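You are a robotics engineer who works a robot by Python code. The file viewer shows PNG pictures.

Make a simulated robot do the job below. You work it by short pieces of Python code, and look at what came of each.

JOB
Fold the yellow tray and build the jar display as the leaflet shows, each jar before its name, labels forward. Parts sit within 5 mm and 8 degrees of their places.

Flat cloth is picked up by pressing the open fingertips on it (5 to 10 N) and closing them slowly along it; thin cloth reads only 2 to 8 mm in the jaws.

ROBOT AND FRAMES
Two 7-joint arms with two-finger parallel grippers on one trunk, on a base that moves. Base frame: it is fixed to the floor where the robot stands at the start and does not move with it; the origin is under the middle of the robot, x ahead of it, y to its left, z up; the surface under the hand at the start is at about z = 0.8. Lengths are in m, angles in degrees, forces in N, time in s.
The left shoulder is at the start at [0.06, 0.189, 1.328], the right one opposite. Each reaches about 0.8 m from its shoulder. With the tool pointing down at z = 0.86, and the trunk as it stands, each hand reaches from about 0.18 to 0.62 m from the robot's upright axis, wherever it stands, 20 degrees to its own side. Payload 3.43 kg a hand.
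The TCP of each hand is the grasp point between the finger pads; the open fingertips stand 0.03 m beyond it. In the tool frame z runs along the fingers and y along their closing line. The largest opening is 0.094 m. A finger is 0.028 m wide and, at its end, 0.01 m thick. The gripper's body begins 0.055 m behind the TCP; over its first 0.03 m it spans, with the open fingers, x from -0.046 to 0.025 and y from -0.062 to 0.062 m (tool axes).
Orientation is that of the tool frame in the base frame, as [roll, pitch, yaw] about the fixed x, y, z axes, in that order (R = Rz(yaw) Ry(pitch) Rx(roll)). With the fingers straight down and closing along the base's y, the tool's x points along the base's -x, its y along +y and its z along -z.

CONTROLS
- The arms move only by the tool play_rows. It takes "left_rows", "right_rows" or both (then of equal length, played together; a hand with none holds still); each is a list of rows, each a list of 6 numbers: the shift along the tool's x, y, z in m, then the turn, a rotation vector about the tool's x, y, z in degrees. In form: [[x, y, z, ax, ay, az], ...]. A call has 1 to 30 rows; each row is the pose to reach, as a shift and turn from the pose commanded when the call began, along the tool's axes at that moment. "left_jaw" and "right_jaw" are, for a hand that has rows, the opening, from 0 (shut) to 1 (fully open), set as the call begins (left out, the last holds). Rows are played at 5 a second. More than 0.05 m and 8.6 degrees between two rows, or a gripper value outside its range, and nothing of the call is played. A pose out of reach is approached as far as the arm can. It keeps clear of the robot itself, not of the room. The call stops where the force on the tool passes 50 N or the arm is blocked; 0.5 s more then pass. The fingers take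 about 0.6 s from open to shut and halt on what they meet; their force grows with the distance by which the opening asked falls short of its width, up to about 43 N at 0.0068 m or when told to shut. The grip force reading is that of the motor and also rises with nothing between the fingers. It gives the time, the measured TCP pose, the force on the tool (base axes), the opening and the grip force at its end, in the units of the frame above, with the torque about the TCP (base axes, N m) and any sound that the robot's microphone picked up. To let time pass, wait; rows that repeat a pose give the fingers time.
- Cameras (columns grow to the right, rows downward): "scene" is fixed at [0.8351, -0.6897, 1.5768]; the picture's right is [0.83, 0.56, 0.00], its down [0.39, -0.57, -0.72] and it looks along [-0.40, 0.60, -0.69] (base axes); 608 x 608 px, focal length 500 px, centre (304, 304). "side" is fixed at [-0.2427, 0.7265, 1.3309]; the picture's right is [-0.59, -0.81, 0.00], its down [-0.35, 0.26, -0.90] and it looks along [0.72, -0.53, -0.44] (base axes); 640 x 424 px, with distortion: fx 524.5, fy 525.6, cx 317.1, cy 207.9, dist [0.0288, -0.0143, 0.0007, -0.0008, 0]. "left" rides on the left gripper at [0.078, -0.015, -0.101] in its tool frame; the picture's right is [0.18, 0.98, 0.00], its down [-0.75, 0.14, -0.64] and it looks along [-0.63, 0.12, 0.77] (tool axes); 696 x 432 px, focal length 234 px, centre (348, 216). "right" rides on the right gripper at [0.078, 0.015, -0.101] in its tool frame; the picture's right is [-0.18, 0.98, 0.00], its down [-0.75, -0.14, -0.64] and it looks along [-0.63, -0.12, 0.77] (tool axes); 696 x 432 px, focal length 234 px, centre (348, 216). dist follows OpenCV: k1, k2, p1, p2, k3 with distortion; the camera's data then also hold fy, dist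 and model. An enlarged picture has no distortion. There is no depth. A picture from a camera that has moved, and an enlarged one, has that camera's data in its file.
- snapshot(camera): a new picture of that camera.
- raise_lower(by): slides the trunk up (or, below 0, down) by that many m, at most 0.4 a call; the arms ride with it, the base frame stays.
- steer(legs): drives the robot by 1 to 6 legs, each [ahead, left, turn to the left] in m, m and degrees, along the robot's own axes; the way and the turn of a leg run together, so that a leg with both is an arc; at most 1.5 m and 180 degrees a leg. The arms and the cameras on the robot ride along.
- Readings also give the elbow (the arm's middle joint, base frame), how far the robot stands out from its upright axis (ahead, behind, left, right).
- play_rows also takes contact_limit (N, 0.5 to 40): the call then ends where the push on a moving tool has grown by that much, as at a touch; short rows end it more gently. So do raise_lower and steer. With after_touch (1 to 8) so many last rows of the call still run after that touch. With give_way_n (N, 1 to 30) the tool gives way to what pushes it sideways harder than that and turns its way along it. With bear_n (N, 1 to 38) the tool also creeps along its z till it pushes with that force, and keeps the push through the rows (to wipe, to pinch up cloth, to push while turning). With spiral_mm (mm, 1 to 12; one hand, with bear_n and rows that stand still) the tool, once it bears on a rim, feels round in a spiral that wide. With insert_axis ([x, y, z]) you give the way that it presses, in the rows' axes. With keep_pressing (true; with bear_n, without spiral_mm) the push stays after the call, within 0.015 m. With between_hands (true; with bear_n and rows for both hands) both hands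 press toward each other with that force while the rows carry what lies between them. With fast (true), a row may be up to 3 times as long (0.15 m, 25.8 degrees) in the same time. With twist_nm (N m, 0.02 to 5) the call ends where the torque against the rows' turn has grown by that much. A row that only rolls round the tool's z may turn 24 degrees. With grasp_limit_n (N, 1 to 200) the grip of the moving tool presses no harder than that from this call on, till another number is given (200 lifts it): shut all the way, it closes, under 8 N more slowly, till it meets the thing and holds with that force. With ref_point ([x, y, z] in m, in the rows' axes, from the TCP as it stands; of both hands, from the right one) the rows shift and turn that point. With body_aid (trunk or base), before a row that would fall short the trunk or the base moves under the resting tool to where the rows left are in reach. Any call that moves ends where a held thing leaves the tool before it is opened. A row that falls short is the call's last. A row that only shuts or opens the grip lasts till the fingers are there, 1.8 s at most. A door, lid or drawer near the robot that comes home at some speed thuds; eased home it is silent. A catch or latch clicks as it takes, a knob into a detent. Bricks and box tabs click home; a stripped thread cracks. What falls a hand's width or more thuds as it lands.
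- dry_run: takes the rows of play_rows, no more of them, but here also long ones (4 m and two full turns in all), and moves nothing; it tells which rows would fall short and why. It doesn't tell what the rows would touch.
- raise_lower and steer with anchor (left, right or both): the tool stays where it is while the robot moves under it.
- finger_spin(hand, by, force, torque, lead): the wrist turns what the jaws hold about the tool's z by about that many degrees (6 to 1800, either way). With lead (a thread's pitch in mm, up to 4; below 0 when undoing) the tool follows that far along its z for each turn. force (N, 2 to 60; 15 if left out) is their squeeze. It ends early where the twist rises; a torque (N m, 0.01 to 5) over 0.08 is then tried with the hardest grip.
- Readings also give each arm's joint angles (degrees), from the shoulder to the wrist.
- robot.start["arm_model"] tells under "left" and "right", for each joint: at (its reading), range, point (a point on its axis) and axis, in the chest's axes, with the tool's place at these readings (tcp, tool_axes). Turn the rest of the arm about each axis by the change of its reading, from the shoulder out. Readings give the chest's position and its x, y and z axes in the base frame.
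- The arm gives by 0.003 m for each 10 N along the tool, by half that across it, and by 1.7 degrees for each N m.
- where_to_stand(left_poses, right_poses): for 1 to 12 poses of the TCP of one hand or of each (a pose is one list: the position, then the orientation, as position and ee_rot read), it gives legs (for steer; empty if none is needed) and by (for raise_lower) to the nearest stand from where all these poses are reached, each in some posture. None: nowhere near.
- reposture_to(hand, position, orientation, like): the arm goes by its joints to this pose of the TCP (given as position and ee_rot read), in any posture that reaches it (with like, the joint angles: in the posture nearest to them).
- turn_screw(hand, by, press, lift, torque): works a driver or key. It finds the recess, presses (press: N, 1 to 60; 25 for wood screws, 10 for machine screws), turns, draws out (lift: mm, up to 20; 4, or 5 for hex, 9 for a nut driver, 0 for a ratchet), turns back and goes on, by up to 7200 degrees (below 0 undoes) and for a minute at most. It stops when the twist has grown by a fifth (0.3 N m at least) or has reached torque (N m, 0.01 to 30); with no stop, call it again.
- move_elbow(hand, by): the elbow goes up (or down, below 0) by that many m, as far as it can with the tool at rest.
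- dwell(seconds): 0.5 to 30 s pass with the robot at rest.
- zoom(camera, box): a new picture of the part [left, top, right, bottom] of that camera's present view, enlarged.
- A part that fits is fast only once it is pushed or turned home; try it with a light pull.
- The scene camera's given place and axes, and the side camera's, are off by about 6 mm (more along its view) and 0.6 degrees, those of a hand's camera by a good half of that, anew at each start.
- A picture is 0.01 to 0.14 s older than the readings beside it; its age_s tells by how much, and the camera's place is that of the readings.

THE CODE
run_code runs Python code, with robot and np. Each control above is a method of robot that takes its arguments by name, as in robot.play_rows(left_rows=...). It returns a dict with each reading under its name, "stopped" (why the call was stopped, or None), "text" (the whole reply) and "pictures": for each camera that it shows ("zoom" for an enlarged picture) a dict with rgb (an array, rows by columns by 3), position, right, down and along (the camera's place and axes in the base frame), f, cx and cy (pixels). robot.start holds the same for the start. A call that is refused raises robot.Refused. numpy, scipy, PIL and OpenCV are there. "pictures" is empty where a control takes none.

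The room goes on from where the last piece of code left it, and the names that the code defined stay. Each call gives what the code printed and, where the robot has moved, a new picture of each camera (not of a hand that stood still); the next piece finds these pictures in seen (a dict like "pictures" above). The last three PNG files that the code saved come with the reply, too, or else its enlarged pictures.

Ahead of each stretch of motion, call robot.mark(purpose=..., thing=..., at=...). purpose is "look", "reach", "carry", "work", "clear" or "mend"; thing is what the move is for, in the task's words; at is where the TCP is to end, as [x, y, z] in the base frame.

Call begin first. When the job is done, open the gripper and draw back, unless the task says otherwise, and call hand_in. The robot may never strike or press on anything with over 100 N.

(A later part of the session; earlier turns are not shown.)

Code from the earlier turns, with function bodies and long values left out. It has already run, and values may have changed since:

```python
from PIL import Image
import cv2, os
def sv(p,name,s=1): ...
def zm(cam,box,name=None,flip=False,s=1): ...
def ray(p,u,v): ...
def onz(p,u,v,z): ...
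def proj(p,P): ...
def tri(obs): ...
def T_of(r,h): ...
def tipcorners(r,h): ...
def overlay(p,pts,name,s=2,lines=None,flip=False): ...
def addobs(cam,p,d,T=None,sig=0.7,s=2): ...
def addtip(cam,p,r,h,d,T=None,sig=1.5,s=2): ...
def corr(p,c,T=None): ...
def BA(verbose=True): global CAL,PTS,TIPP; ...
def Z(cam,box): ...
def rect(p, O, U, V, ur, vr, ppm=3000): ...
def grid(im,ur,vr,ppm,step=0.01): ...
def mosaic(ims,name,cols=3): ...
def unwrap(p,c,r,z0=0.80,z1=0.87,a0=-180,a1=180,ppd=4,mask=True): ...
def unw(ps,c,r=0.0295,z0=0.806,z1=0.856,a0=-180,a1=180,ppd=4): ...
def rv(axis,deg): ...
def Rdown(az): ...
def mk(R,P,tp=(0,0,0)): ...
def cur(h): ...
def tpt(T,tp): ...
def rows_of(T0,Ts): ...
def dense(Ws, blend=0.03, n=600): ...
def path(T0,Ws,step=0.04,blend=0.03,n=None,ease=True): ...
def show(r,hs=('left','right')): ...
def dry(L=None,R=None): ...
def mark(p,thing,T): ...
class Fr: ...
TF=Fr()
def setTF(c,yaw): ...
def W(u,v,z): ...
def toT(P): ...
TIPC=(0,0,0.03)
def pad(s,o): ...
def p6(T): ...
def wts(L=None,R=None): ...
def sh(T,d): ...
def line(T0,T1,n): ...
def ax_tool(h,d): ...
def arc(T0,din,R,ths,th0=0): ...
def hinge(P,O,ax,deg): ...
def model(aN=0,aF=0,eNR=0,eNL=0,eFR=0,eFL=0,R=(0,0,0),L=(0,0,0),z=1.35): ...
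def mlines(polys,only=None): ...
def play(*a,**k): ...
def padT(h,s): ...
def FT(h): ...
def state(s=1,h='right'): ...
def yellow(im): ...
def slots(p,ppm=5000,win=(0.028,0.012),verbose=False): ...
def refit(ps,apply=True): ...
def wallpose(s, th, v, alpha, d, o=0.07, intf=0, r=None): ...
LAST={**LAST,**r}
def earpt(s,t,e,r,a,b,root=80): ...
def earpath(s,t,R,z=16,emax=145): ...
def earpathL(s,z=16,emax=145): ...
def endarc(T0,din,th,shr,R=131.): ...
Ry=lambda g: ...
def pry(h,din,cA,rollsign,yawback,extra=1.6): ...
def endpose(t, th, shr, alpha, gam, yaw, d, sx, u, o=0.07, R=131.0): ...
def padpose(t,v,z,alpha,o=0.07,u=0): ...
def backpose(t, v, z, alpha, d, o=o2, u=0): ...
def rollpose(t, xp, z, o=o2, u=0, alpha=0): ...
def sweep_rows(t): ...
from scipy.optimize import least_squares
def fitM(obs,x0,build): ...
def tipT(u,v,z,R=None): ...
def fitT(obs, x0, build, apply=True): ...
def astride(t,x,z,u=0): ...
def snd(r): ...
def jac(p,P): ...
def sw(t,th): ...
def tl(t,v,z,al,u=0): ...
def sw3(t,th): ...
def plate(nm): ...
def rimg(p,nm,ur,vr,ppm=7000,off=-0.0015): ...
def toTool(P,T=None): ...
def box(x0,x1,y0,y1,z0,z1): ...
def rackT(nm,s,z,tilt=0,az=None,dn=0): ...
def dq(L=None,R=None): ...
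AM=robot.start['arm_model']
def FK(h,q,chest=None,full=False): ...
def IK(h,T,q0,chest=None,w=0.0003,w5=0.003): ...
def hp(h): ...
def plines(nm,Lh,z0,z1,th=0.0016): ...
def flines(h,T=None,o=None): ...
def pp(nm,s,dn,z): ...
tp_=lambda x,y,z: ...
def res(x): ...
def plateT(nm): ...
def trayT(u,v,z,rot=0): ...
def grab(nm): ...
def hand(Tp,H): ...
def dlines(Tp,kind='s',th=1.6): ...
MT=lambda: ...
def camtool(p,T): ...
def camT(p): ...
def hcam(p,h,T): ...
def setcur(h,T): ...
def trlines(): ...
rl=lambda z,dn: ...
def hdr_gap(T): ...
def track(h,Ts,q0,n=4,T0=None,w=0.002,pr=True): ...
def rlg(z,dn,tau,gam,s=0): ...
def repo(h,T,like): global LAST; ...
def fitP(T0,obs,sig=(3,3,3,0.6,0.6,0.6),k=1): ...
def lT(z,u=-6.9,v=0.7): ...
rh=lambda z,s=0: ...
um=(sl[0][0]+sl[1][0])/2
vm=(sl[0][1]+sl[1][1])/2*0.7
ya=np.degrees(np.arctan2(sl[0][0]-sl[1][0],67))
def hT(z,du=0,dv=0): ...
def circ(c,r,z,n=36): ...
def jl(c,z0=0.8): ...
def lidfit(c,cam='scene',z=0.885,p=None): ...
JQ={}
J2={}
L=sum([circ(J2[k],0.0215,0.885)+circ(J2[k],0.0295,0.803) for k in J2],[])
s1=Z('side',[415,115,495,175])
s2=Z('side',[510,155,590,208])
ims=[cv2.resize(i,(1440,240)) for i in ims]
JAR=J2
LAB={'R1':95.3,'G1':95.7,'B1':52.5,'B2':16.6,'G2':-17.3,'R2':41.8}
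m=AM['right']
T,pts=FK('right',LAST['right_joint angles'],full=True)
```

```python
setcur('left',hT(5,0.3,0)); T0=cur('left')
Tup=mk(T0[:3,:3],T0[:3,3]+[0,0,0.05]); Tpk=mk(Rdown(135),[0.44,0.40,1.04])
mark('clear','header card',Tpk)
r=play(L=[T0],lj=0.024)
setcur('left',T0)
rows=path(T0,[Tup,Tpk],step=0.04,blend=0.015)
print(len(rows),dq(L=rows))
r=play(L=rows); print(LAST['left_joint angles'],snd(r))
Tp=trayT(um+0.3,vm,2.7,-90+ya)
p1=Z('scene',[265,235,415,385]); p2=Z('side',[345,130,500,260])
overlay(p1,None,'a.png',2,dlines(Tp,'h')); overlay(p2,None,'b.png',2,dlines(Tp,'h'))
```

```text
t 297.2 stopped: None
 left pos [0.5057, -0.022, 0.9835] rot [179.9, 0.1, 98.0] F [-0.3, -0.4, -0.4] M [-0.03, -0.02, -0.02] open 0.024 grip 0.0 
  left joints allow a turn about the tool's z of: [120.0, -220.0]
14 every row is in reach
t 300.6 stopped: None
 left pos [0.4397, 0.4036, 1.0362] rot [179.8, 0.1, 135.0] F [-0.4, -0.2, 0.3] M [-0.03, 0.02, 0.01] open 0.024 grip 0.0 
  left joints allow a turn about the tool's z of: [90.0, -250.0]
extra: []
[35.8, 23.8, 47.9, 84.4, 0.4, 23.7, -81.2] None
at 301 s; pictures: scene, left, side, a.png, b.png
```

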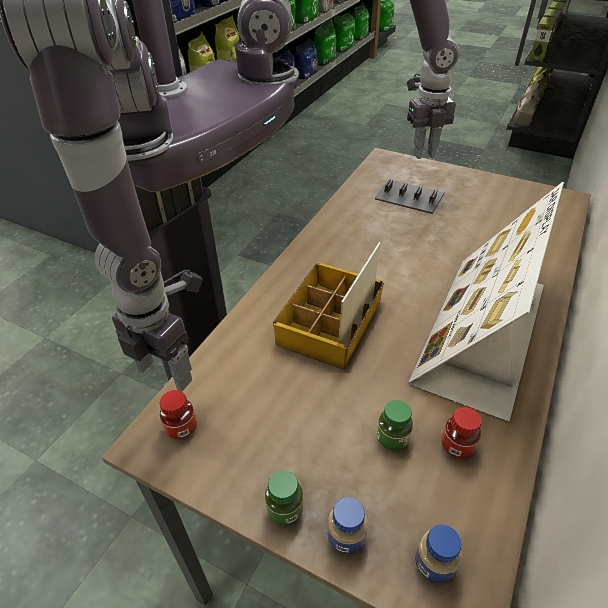

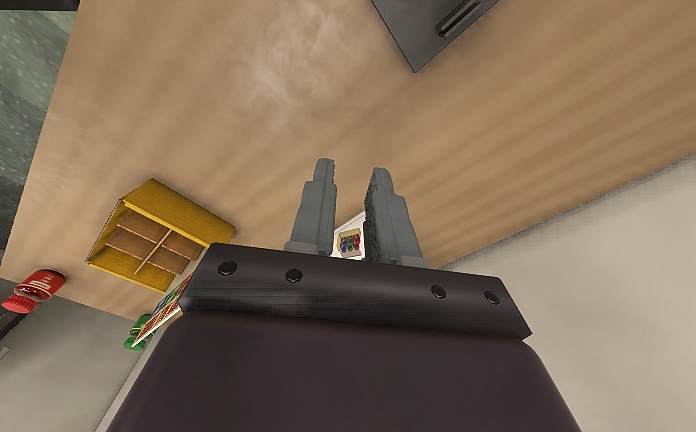

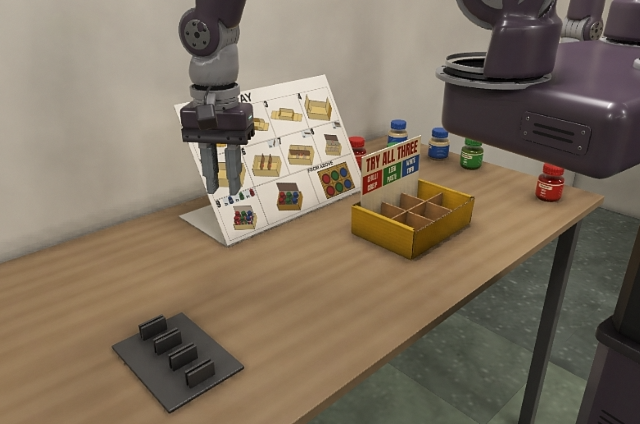

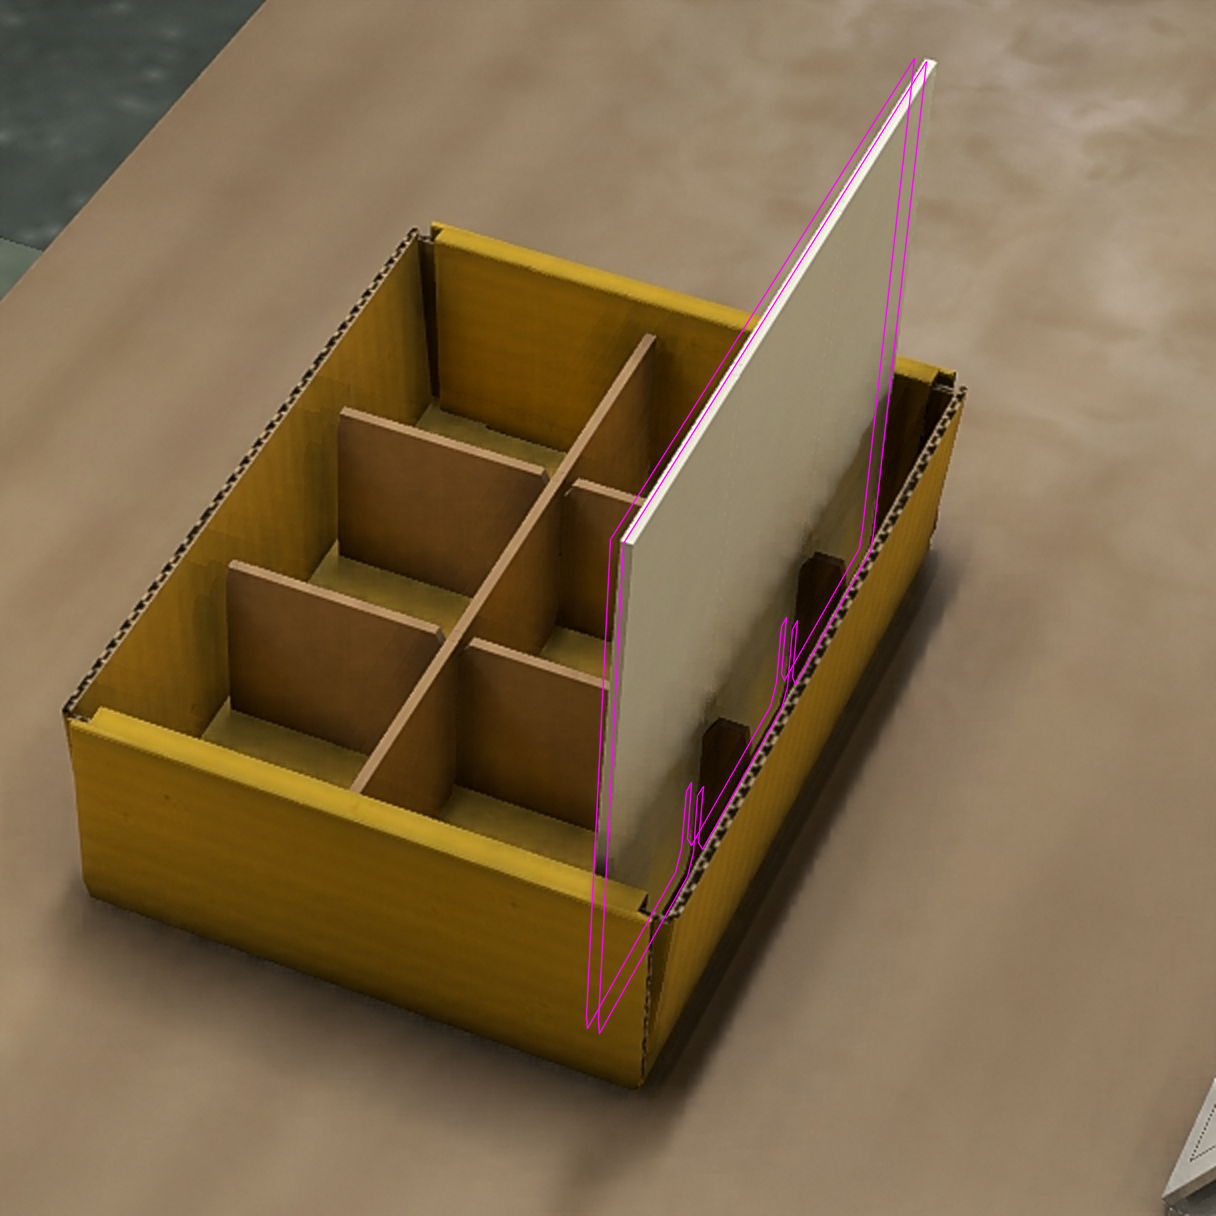

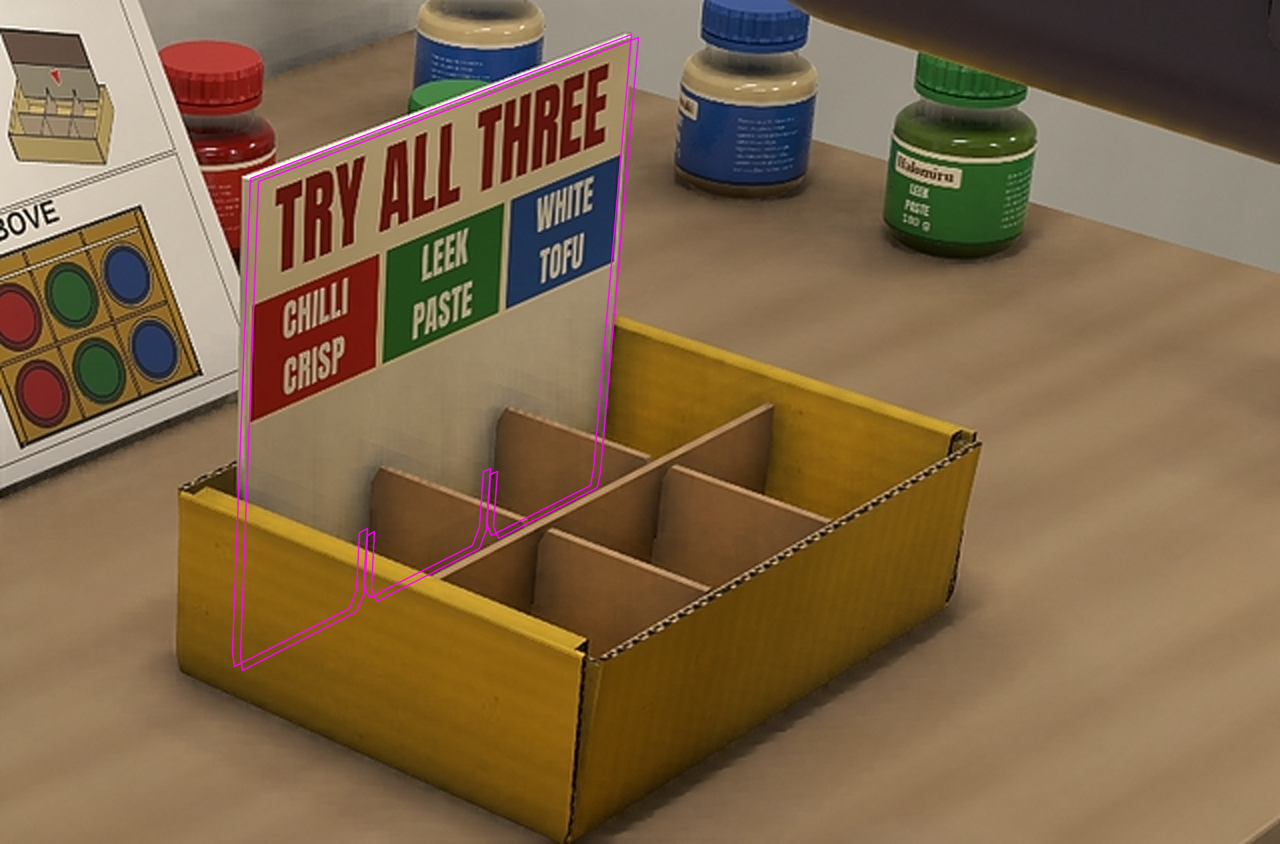

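```python
p1=Z('scene',[268,250,388,370]); p2=Z('side',[345,165,480,260])
def grid(us,vs,z,ur=(-75,75),vr=(-100,100)):
    return [(W(u,vr[0],z),W(u,vr[1],z)) for u in us]+[(W(ur[0],v,z),W(ur[1],v,z)) for v in vs]
L=trlines()+grid([-6.4-1.6,-6.4+1.6],[-32.7-1.6,-32.7+1.6,34.2-1.6,34.2+1.6],56.4)
overlay(p1,None,'a.png',2,L); overlay(p2,None,'b.png',2,L)
```

```text
at 301 s; pictures: a.png, b.png
```

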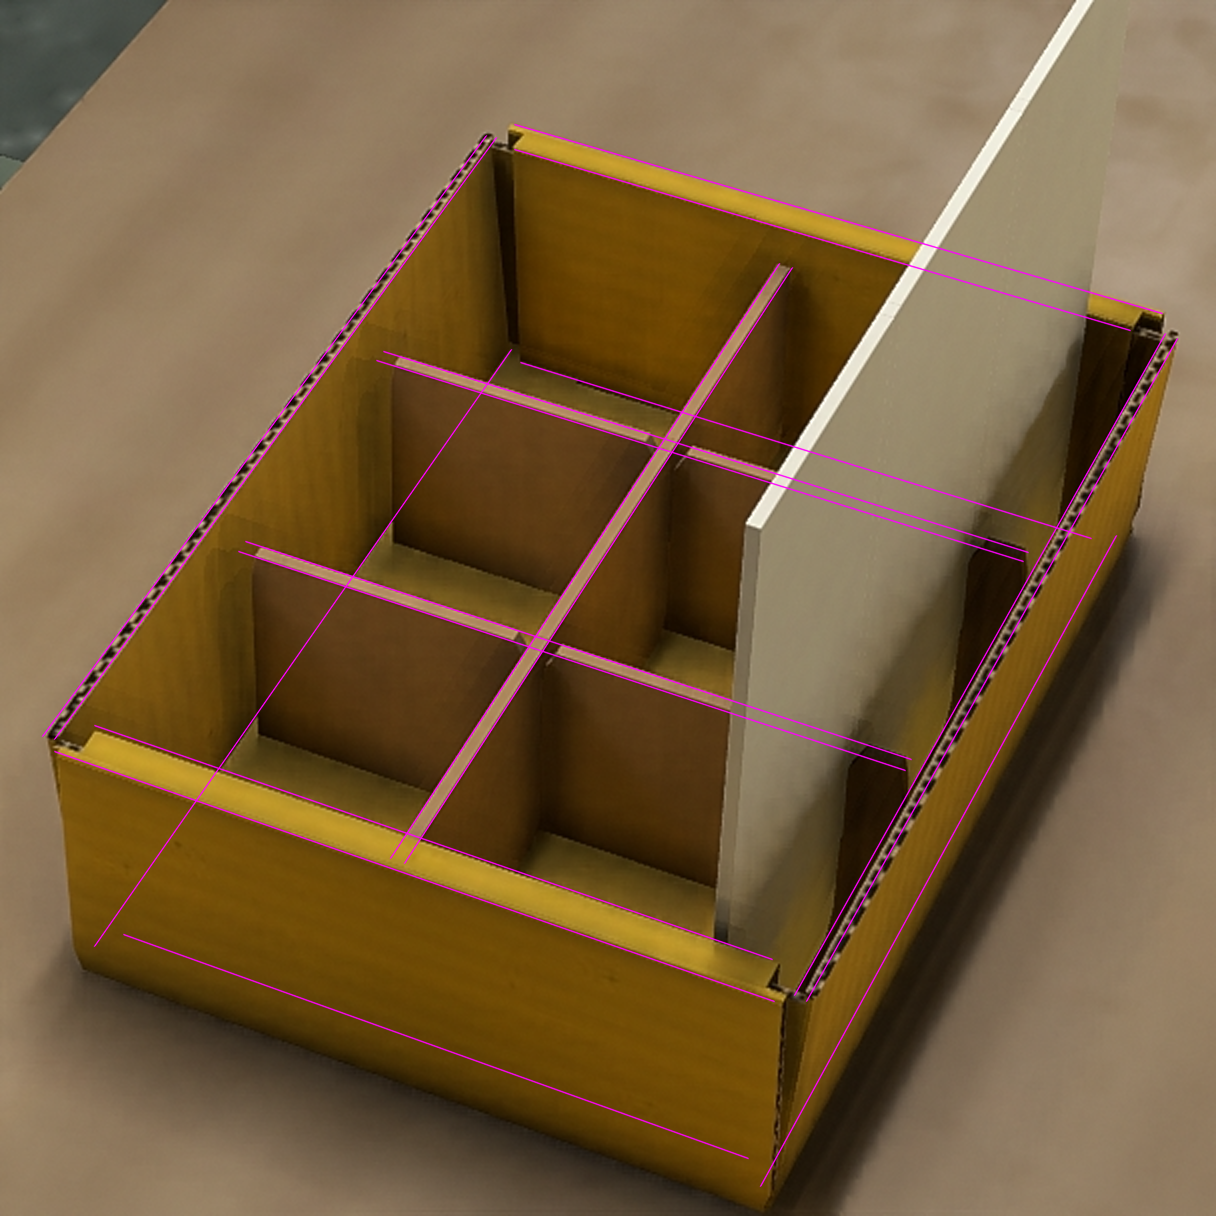

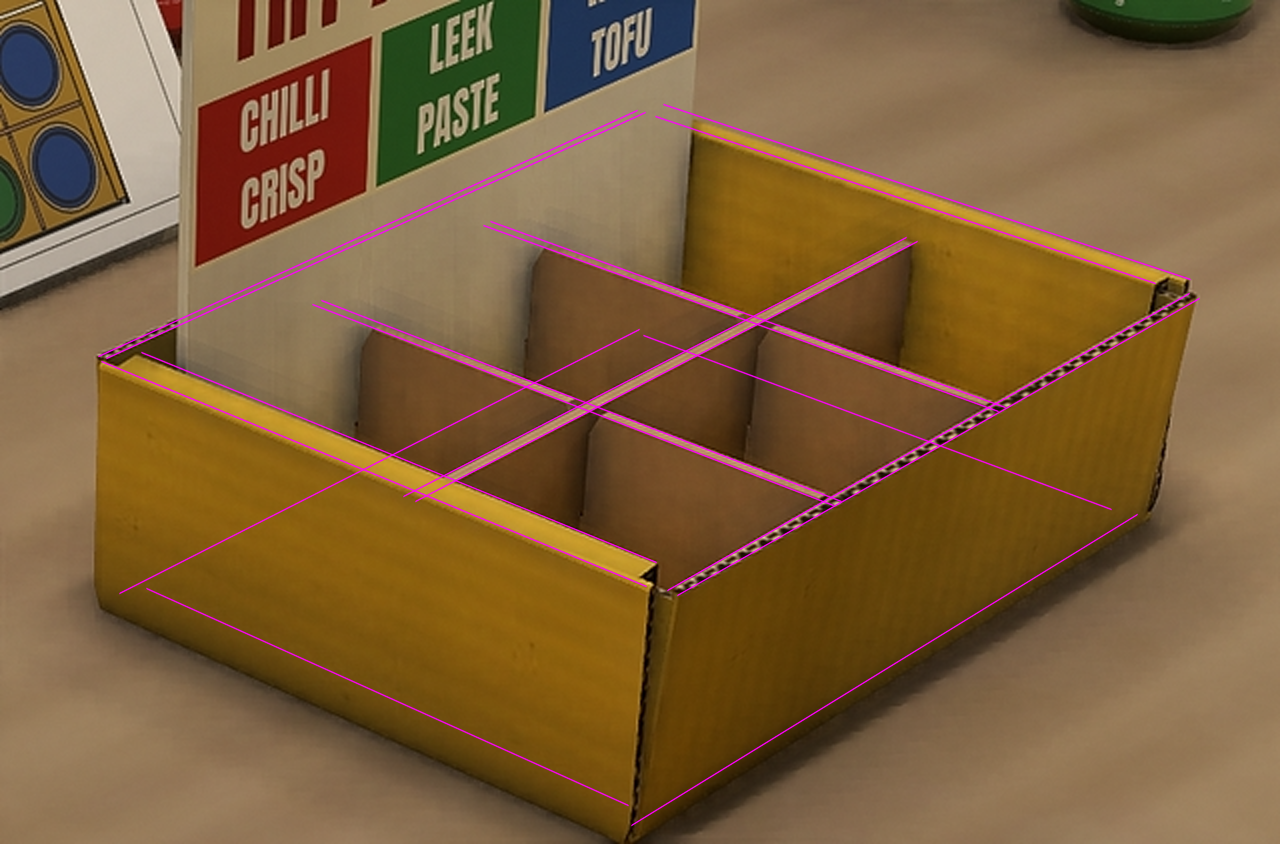

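```python
CELL={'FL':(-41.5,67.3),'FM':(-41.5,0.6),'FR':(-41.5,-66.8),'BL':(27.0,67.3),'BM':(27.0,0.6),'BR':(27.0,-66.8)}
FWD=180+TF.yaw; OV=0.015
def pickT(k,az,dz=0): return mk(Rdown(az),[JAR[k][0],JAR[k][1],0.8843-OV+0.03+dz])
def cellT(c,az,zb,du=0,dv=0):  # zb: jar bottom height in mm over the table
    u,v=CELL[c]; return mk(Rdown(az),W(u+du,v+dv,zb+84.3-OV*1000+30))
T0=cur('right'); print(T0[:3,3]); Tg=pickT('R1',LAB['R1'])
mark('reach','red jar (chilli crisp)',Tg)
rows=path(T0,[Tg],n=5); print(dq(R=rows))
r=play(R=rows,rj=0.07); CR=Tg; print(LAST['right_joint angles'])
p1=Z('scene',[130,345,230,445]); p2=Z('side',[510,150,590,203])
overlay(p1,None,'a.png',1.5); overlay(p2,None,'b.png',1.5)
```

```text
[ 0.3638 -0.4089  0.9839]
every row is in reach
t 302.0 stopped: None
 right pos [0.3638, -0.4054, 0.8979] rot [-179.8, -0.1, 95.6] F [0.4, 0.6, -0.2] M [0.0, -0.02, 0.01] open 0.0699 grip 0.0 
  right joints allow a turn about the tool's z of: [290.0, -360.0]
[44.1, 49.4, 43.2, 87.5, 53.8, -0.1, -13.6]
at 302 s; pictures: scene, right, side, a.png, b.png
```

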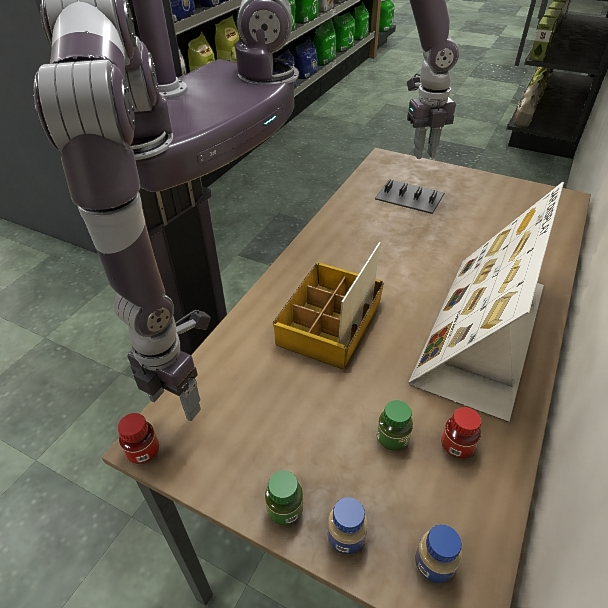

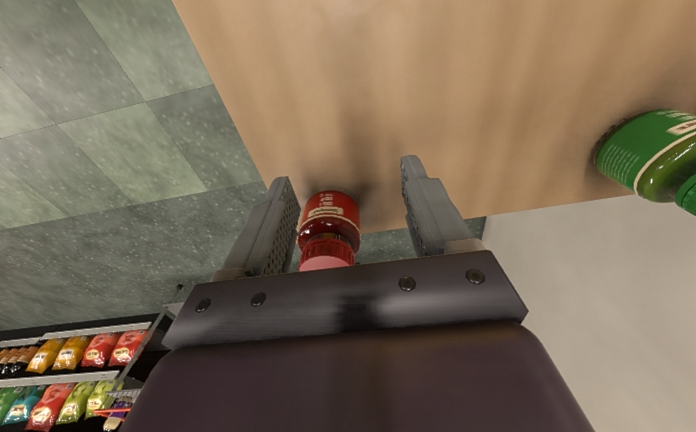

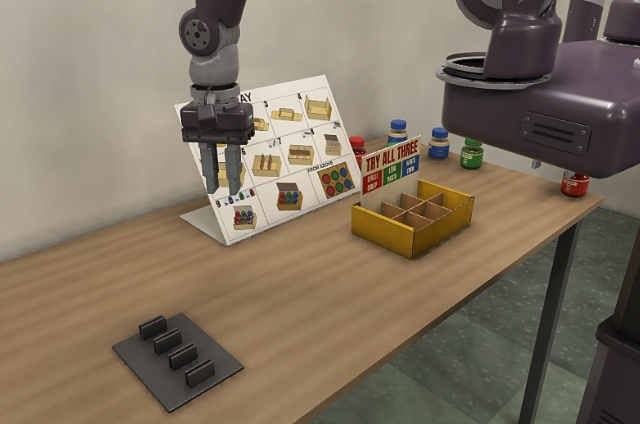

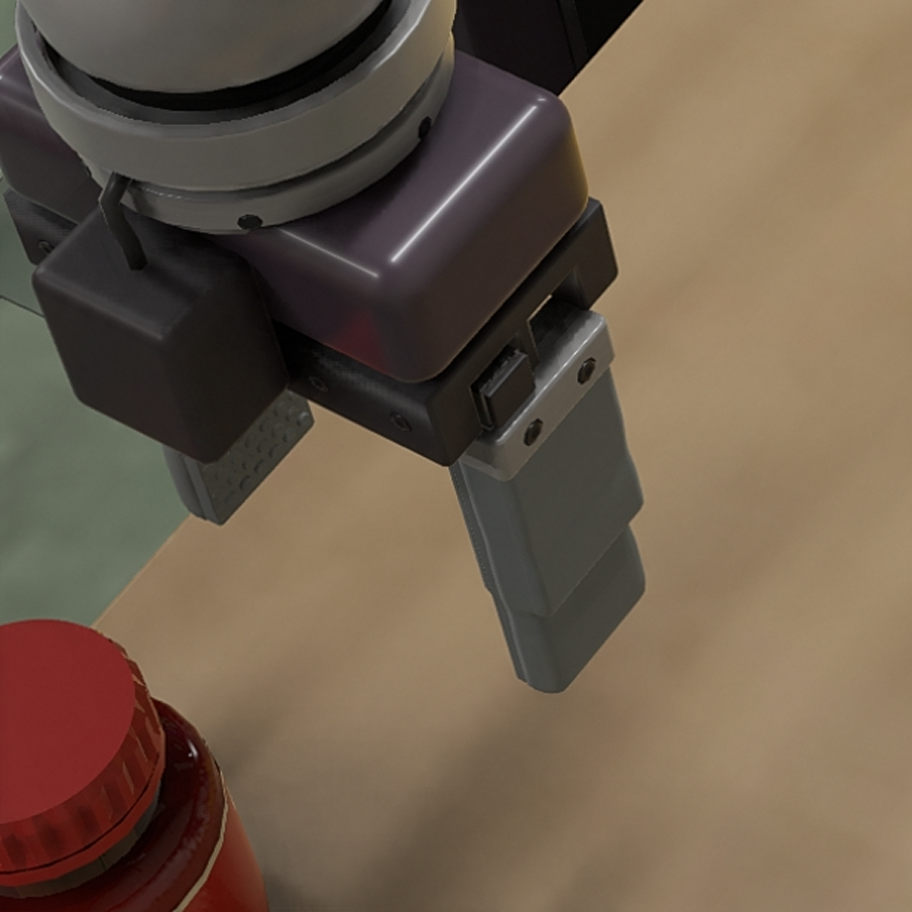

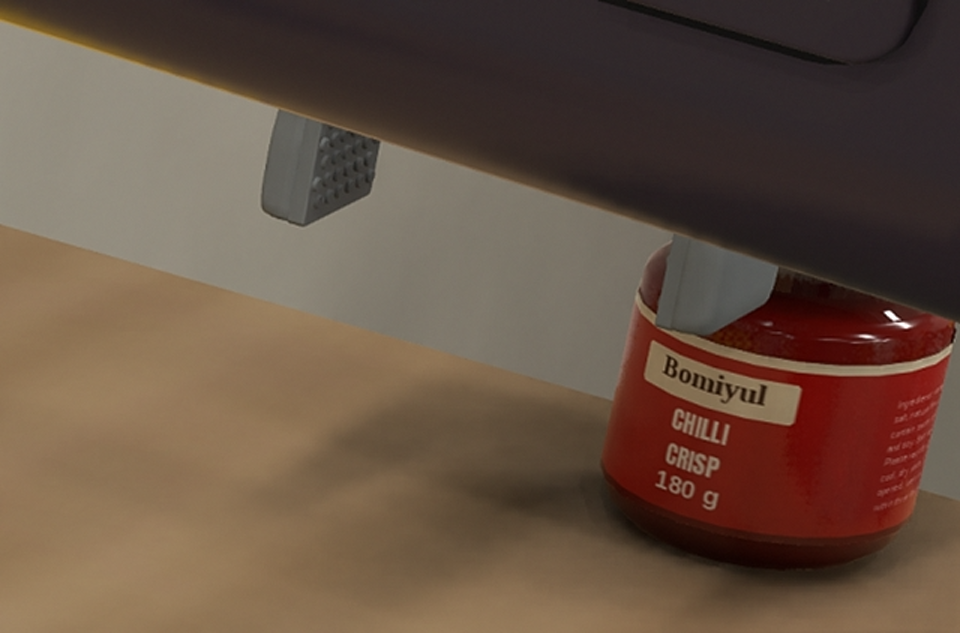

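```python
print(r['text'])
print(np.round(rows_of(T0,rows),4))
ps=hp('scene'); c=onz(ps,134.5,424.5,0.8843) if True else None
print(c)
x,q,e=lidfit(c,z=0.8843); print(x,e)
p1=Z('scene',[90,395,180,485]); overlay(p1,None,'a.png',1.5,jl(x))
pr=Z('right',[270,170,390,280]); overlay(pr,None,'b.png',1.5,jl(x))
im=unw([q,Z('side',[540,150,620,203])],x,r=0.0293); Image.fromarray(cv2.resize(im,(1440,240))).save('c.png')
```

```text
t: 302.0
left_position: [0.4397, 0.4037, 1.0361]
left_ee_rot: [179.8, 0.1, 135.0]
left_wrist_force: [-0.5, 0.1, 0.1]
left_ft_torque: [-0.01, 0.01, -0.03]
left_opening: 0.024
left_finger_force: 0.1
left_joint angles: [35.8, 23.8, 47.9, 84.4, 0.3, 23.7, -81.1]
left_elbow: [0.3225, 0.3232, 1.4772]
right_position: [0.3638, -0.4054, 0.8979]
right_ee_rot: [-179.8, -0.1, 95.6]
right_wrist_force: [0.4, 0.6, -0.2]
right_ft_torque: [0.0, -0.02, 0.01]
right_opening: 0.0699
right_finger_force: 0.0
right_joint angles: [44.1, 49.4, 43.2, 87.5, 53.8, -0.1, -13.6]
right_elbow: [0.3385, -0.3813, 1.3735]
right joints allow a turn about the tool's z of: [290.0, -360.0]
trunk travel left (down, up): [-0.886, 0.104]
robot x, y, heading: [0.0814, -0.0024, -0.1]
stands out: [0.413, 0.235, 0.47, 0.469]
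chest position: [0.0809, -0.0001, 1.314]
chest axes: [[1.0, -0.0011, -0.0013], [0.0011, 1.0, 0.0002], [0.0013, -0.0002, 1.0]]
[[ 0.0002 -0.0001  0.0106 -0.025   0.0001  0.0375]
 [ 0.0006 -0.0003  0.0317 -0.075   0.0002  0.1126]
 [ 0.0012 -0.0005  0.0582 -0.1375  0.0004  0.2062]
 [ 0.0015 -0.0007  0.0767 -0.1813  0.0005  0.2719]
 [ 0.0017 -0.0008  0.0846 -0.2     0.0005  0.3   ]]
[ 0.3448 -0.477   0.8843]
[ 0.3401 -0.4792  0.0215] 0.11716261809443726
at 302 s; pictures: a.png, b.png, c.png
```

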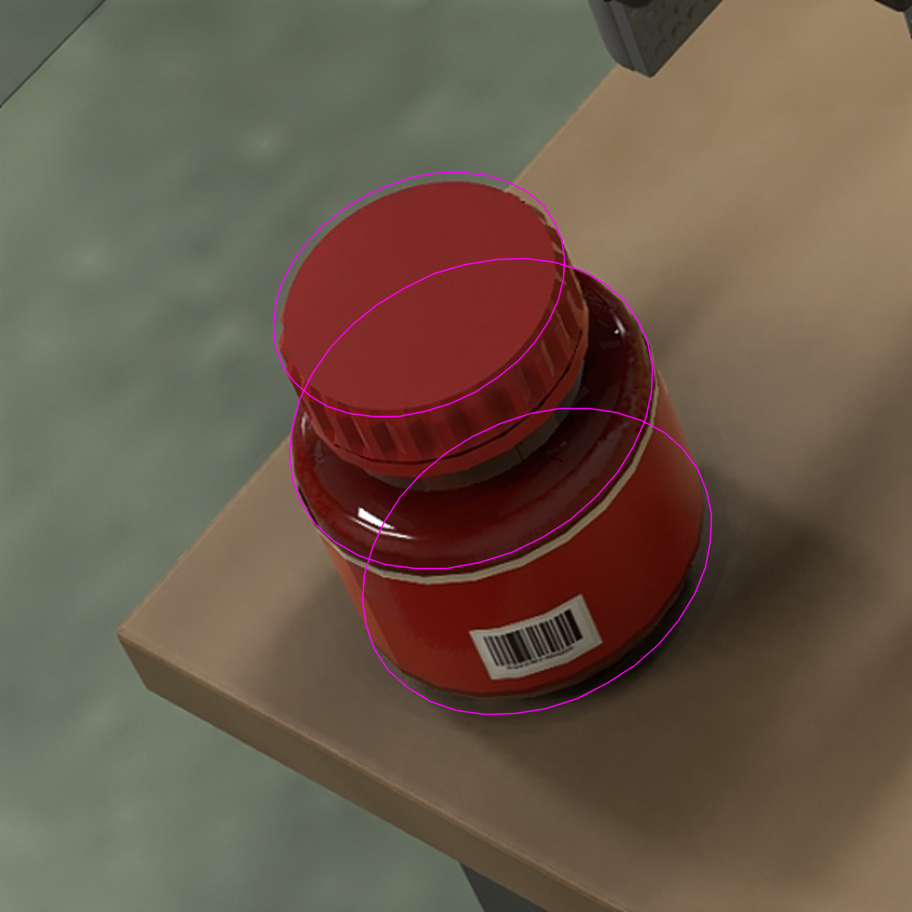

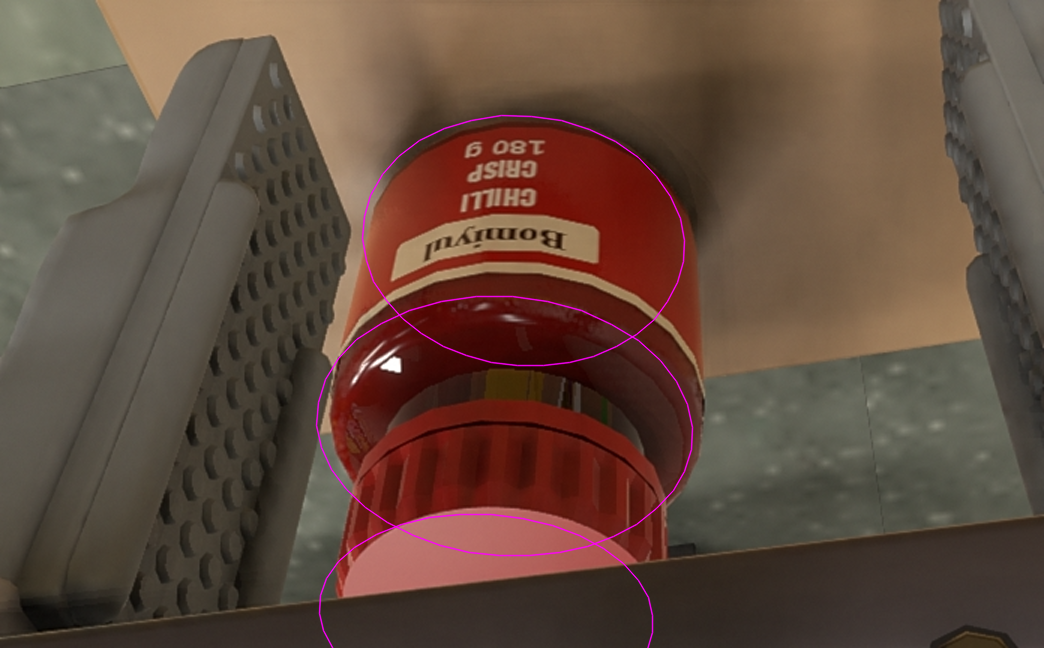

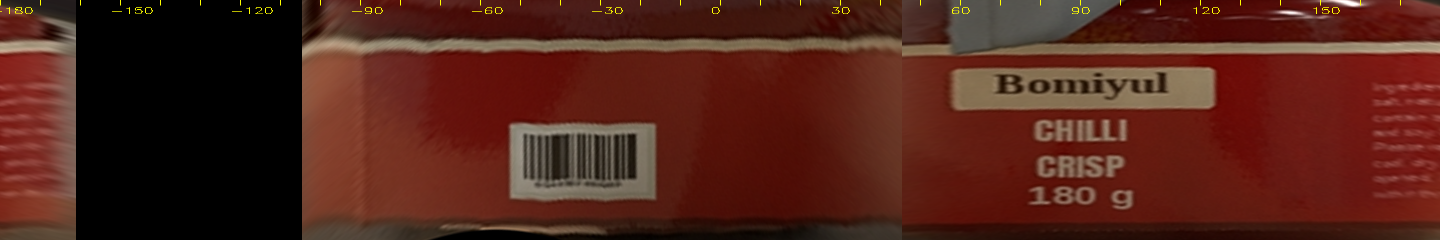

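```python
JAR['R1']=np.array([0.3401,-0.4792,0.8843]); LAB['R1']=91.0
T0=cur('right'); Tg=pickT('R1',LAB['R1'])
mark('mend','red jar (chilli crisp)',Tg)
Wa=mk(T0[:3,:3],T0[:3,3]+[-0.003,-0.006,0.04]); Wb=pickT('R1',LAB['R1'],0.04)
rows=path(T0,[Wa,Wb,Tg],blend=0.02,n=10); print(dq(R=rows)); print(np.round([t[:3,3] for t in rows],3))
r=play(R=rows,rj=0.078); CR=Tg; print(LAST['right_joint angles'],snd(r))
p1=Z('scene',[85,385,195,495]); overlay(p1,None,'a.png',1.5,jl(JAR['R1']))
```

```text
every row is in reach
[[ 0.363 -0.406  0.905]
 [ 0.362 -0.409  0.92 ]
 [ 0.36  -0.415  0.933]
 [ 0.355 -0.429  0.938]
 [ 0.35  -0.447  0.939]
 [ 0.345 -0.464  0.939]
 [ 0.341 -0.476  0.933]
 [ 0.34  -0.479  0.918]
 [ 0.34  -0.479  0.905]
 [ 0.34  -0.479  0.899]]
t 304.4 stopped: None
 right pos [0.3382, -0.4818, 0.9006] rot [179.8, 0.2, 90.7] F [-0.3, -0.6, -1.3] M [-0.01, 0.04, 0.01] open 0.0777 grip 0.0 
  right joints allow a turn about the tool's z of: [300.0, -360.0]
extra: []
[55.8, 77.9, -10.6, 112.4, 46.8, 0.0, -13.4] None
at 304 s; pictures: scene, right, side, a.png
```

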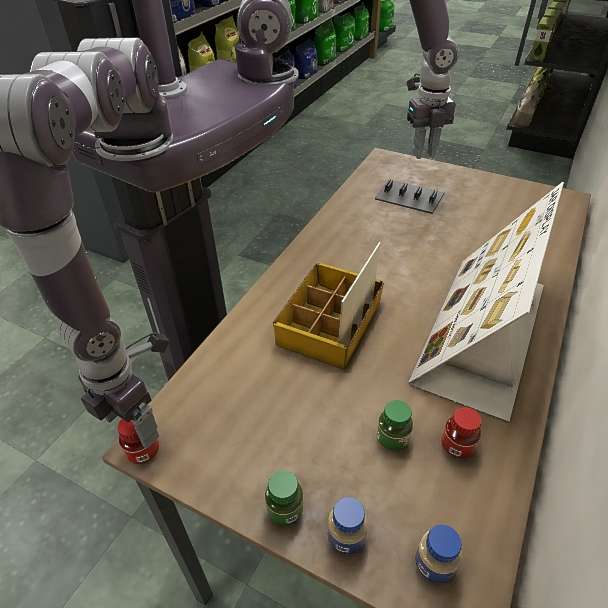

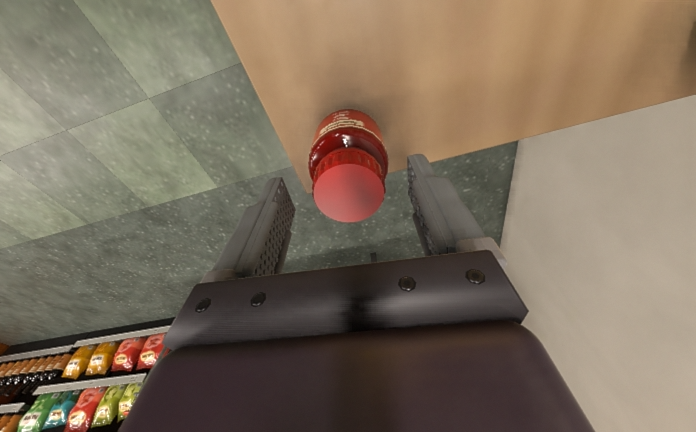

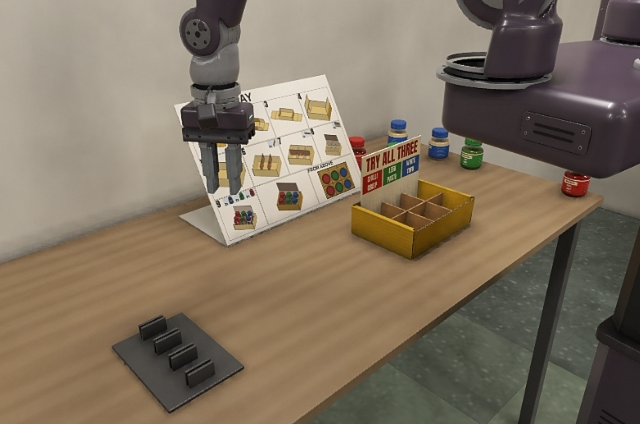

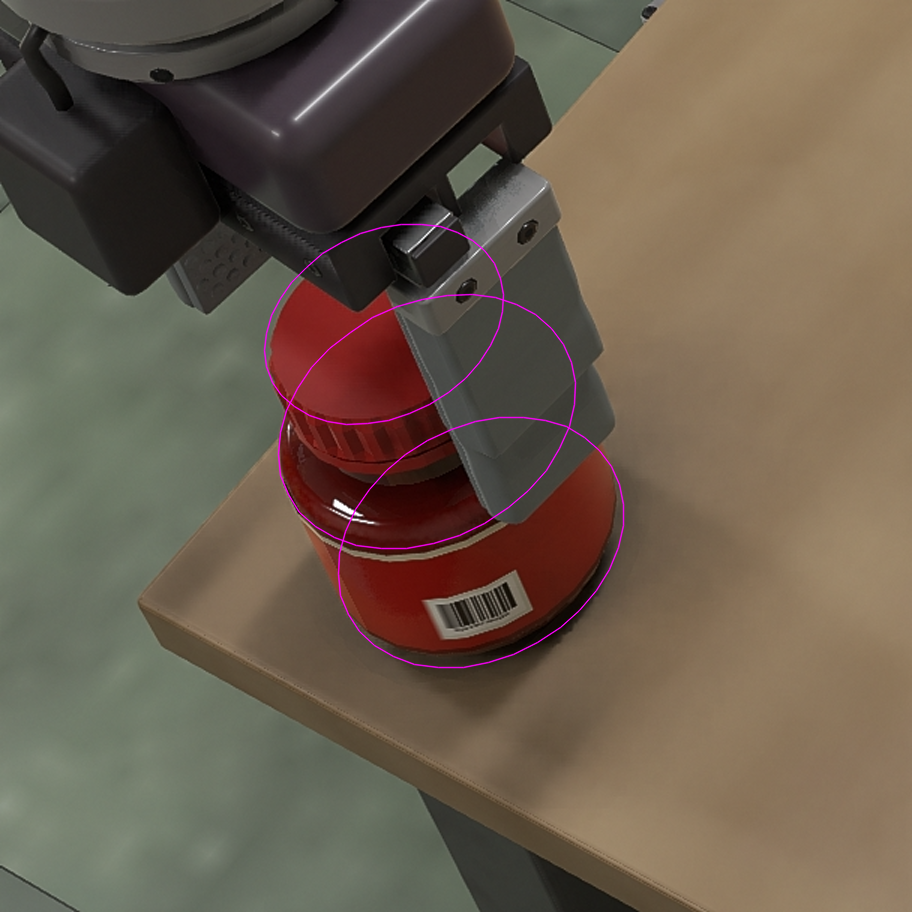

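```python
Tc=mk(Rdown(90.8),[0.3386,-0.4814,0.9006]); setcur('right',Tc)
Tg=pickT('R1',LAB['R1'])
mark('reach','red jar (chilli crisp)',Tg)
r=play(R=[Tg]*6,rj=0.0,grasp_limit_n=28); CR=Tg; print(snd(r))
pr=Z('right',[270,90,430,240]); overlay(pr,None,'b.png',1.5)
p1=Z('scene',[85,385,195,495]); overlay(p1,None,'a.png',1.5,jl(JAR['R1']))
```

```text
t 305.8 stopped: None
 right pos [0.3415, -0.4795, 0.899] rot [179.7, -0.1, 90.8] F [0.0, 0.9, 2.7] M [0.09, -0.16, 0.03] open 0.0457 grip 25.1 
  right joints allow a turn about the tool's z of: [300.0, -360.0]
extra: []
None
at 306 s; pictures: scene, right, side, b.png, a.png
```

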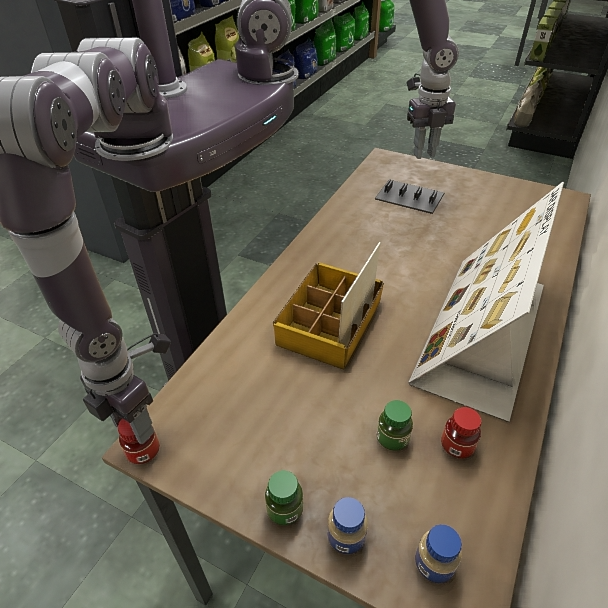

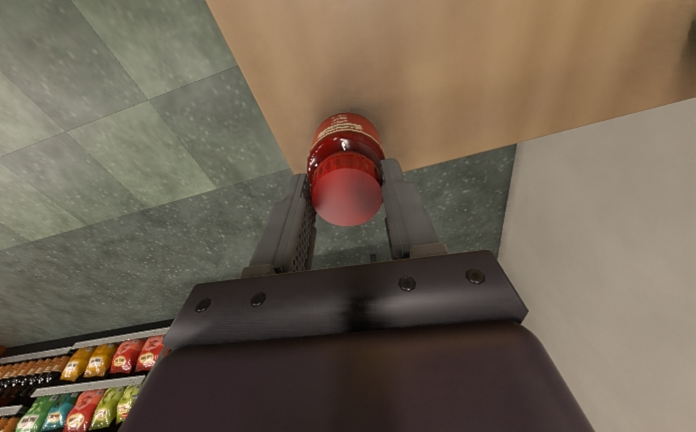

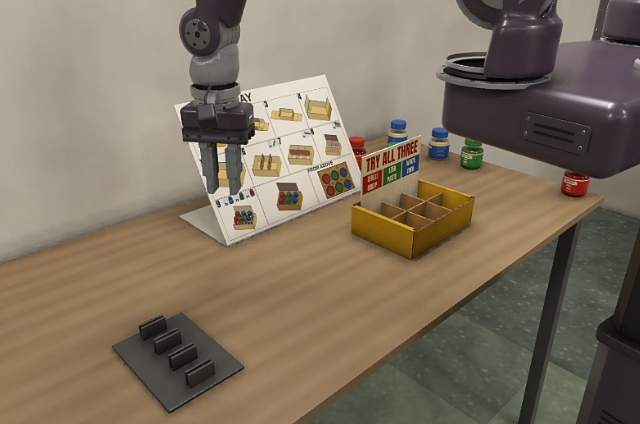

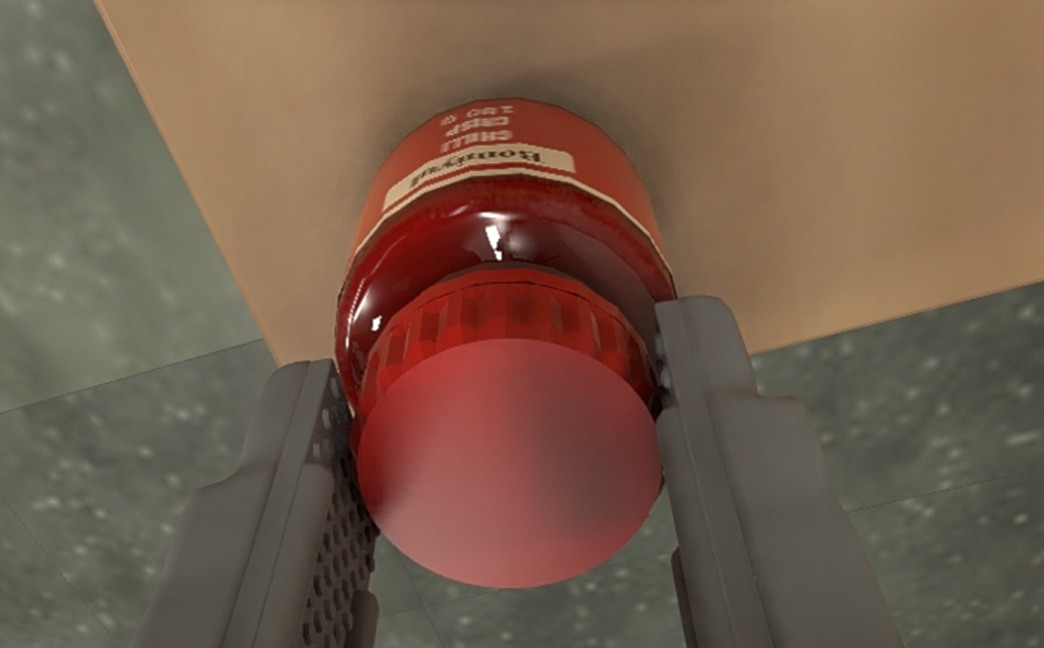

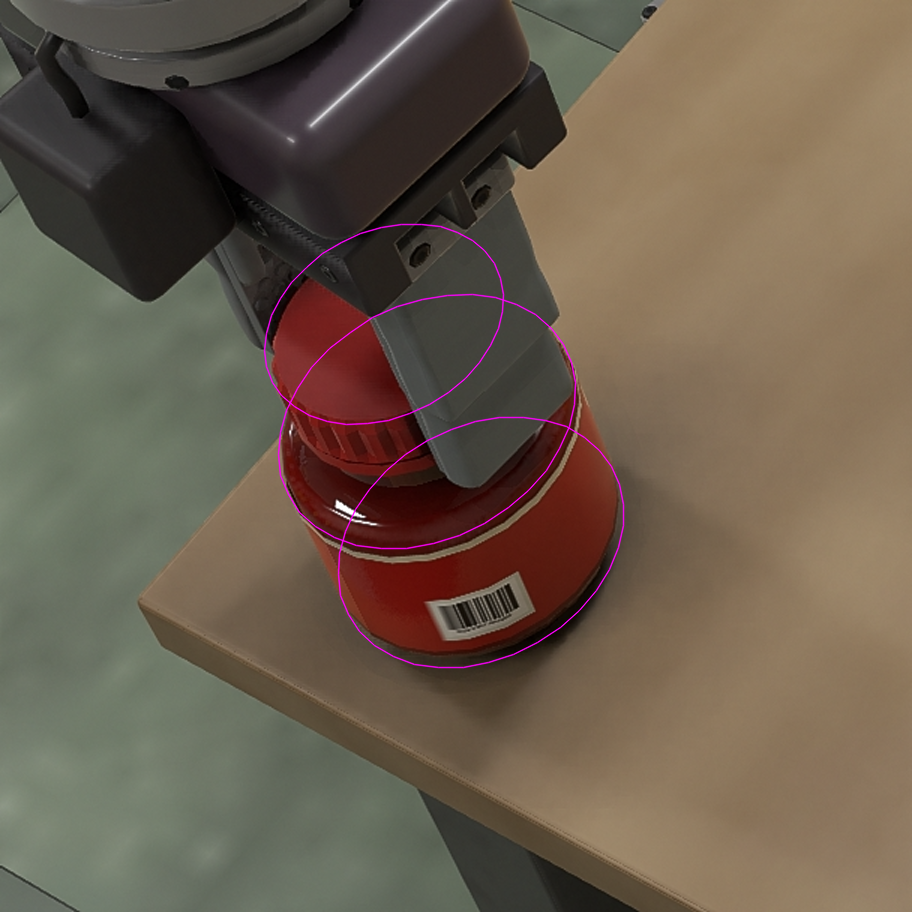

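```python
setcur('right',CR); T0=CR
REF_hand=hp('right')
Wa=mk(Rdown(LAB['R1']),T0[:3,3]+[0.0,0.01,0.085]); Wb=cellT('FL',FWD,92); Th=cellT('FL',FWD,72)
mark('carry','red jar (chilli crisp)',cellT('FL',FWD,2.7))
rows=path(T0,[Wa,Wb,Th],step=0.034,blend=0.025); print(len(rows),dq(R=rows))
print(np.round([toT(t[:3,3]) for t in rows],0))
```

```text
22 every row is in reach
[[-169. -425.  113.]
 [-169. -422.  139.]
 [-168. -417.  170.]
 [-164. -398.  184.]
 [-156. -370.  185.]
 [-149. -342.  185.]
 [-141. -313.  186.]
 [-134. -285.  186.]
 [-126. -257.  187.]
 [-119. -228.  187.]
 [-112. -200.  187.]
 [-104. -172.  188.]
 [ -97. -143.  188.]
 [ -89. -115.  189.]
 [ -82.  -86.  189.]
 [ -74.  -58.  190.]
 [ -67.  -29.  190.]
 [ -59.   -1.  190.]
 [ -52.   28.  191.]
 [ -44.   56.  191.]
 [ -42.   67.  181.]
 [ -42.   67.  171.]]
at 306 s; pictures: scene, side
```

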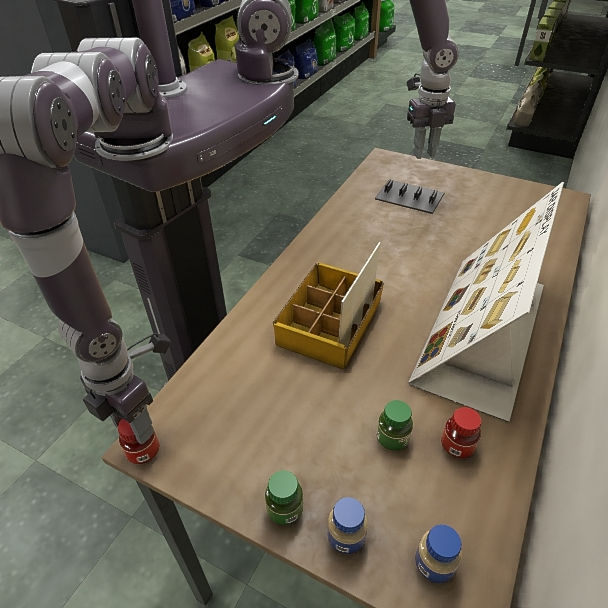

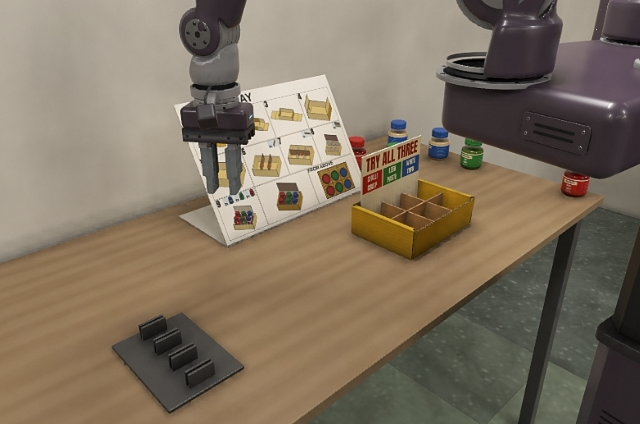

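```python
r=play(R=rows); CR=Th; print(LAST['right_joint angles'],snd(r))
def jar_at(T):  # jar outline for a hand pose
    P=lambda r_,z: [tpt(T,np.array([r_*np.cos(a),r_*np.sin(a),z])) for a in np.linspace(0,2*np.pi,37)]
    o=[]
    for r_,z in((0.0214,0.03-OV),(0.0293,0.03-OV+0.0843-0.006),(0.0293,0.03-OV+0.0843-0.0465)):
        Q=P(r_,z); o+=[(Q[i],Q[i+1]) for i in range(36)]
    return o
def look(T,b1=[270,215,390,335],b2=[350,135,485,225]):
    p1=Z('scene',b1); p2=Z('side',b2); overlay(p1,None,'a.png',1.75,jar_at(T)); overlay(p2,None,'b.png',2,jar_at(T)); return p1,p2
p1,p2=look(CR)
```

```text
t 311.4 stopped: None
 right pos [0.3984, 0.028, 0.9715] rot [180.0, 0.2, -171.8] F [-0.6, -0.5, -2.1] M [0.01, 0.03, 0.0] open 0.0453 grip 25.0 
  right joints allow a turn about the tool's z of: [140.0, -220.0]
extra: []
[-40.2, 61.8, -4.1, 120.7, -3.7, 1.3, 35.6] None
at 311 s; pictures: scene, right, side, a.png, b.png
```

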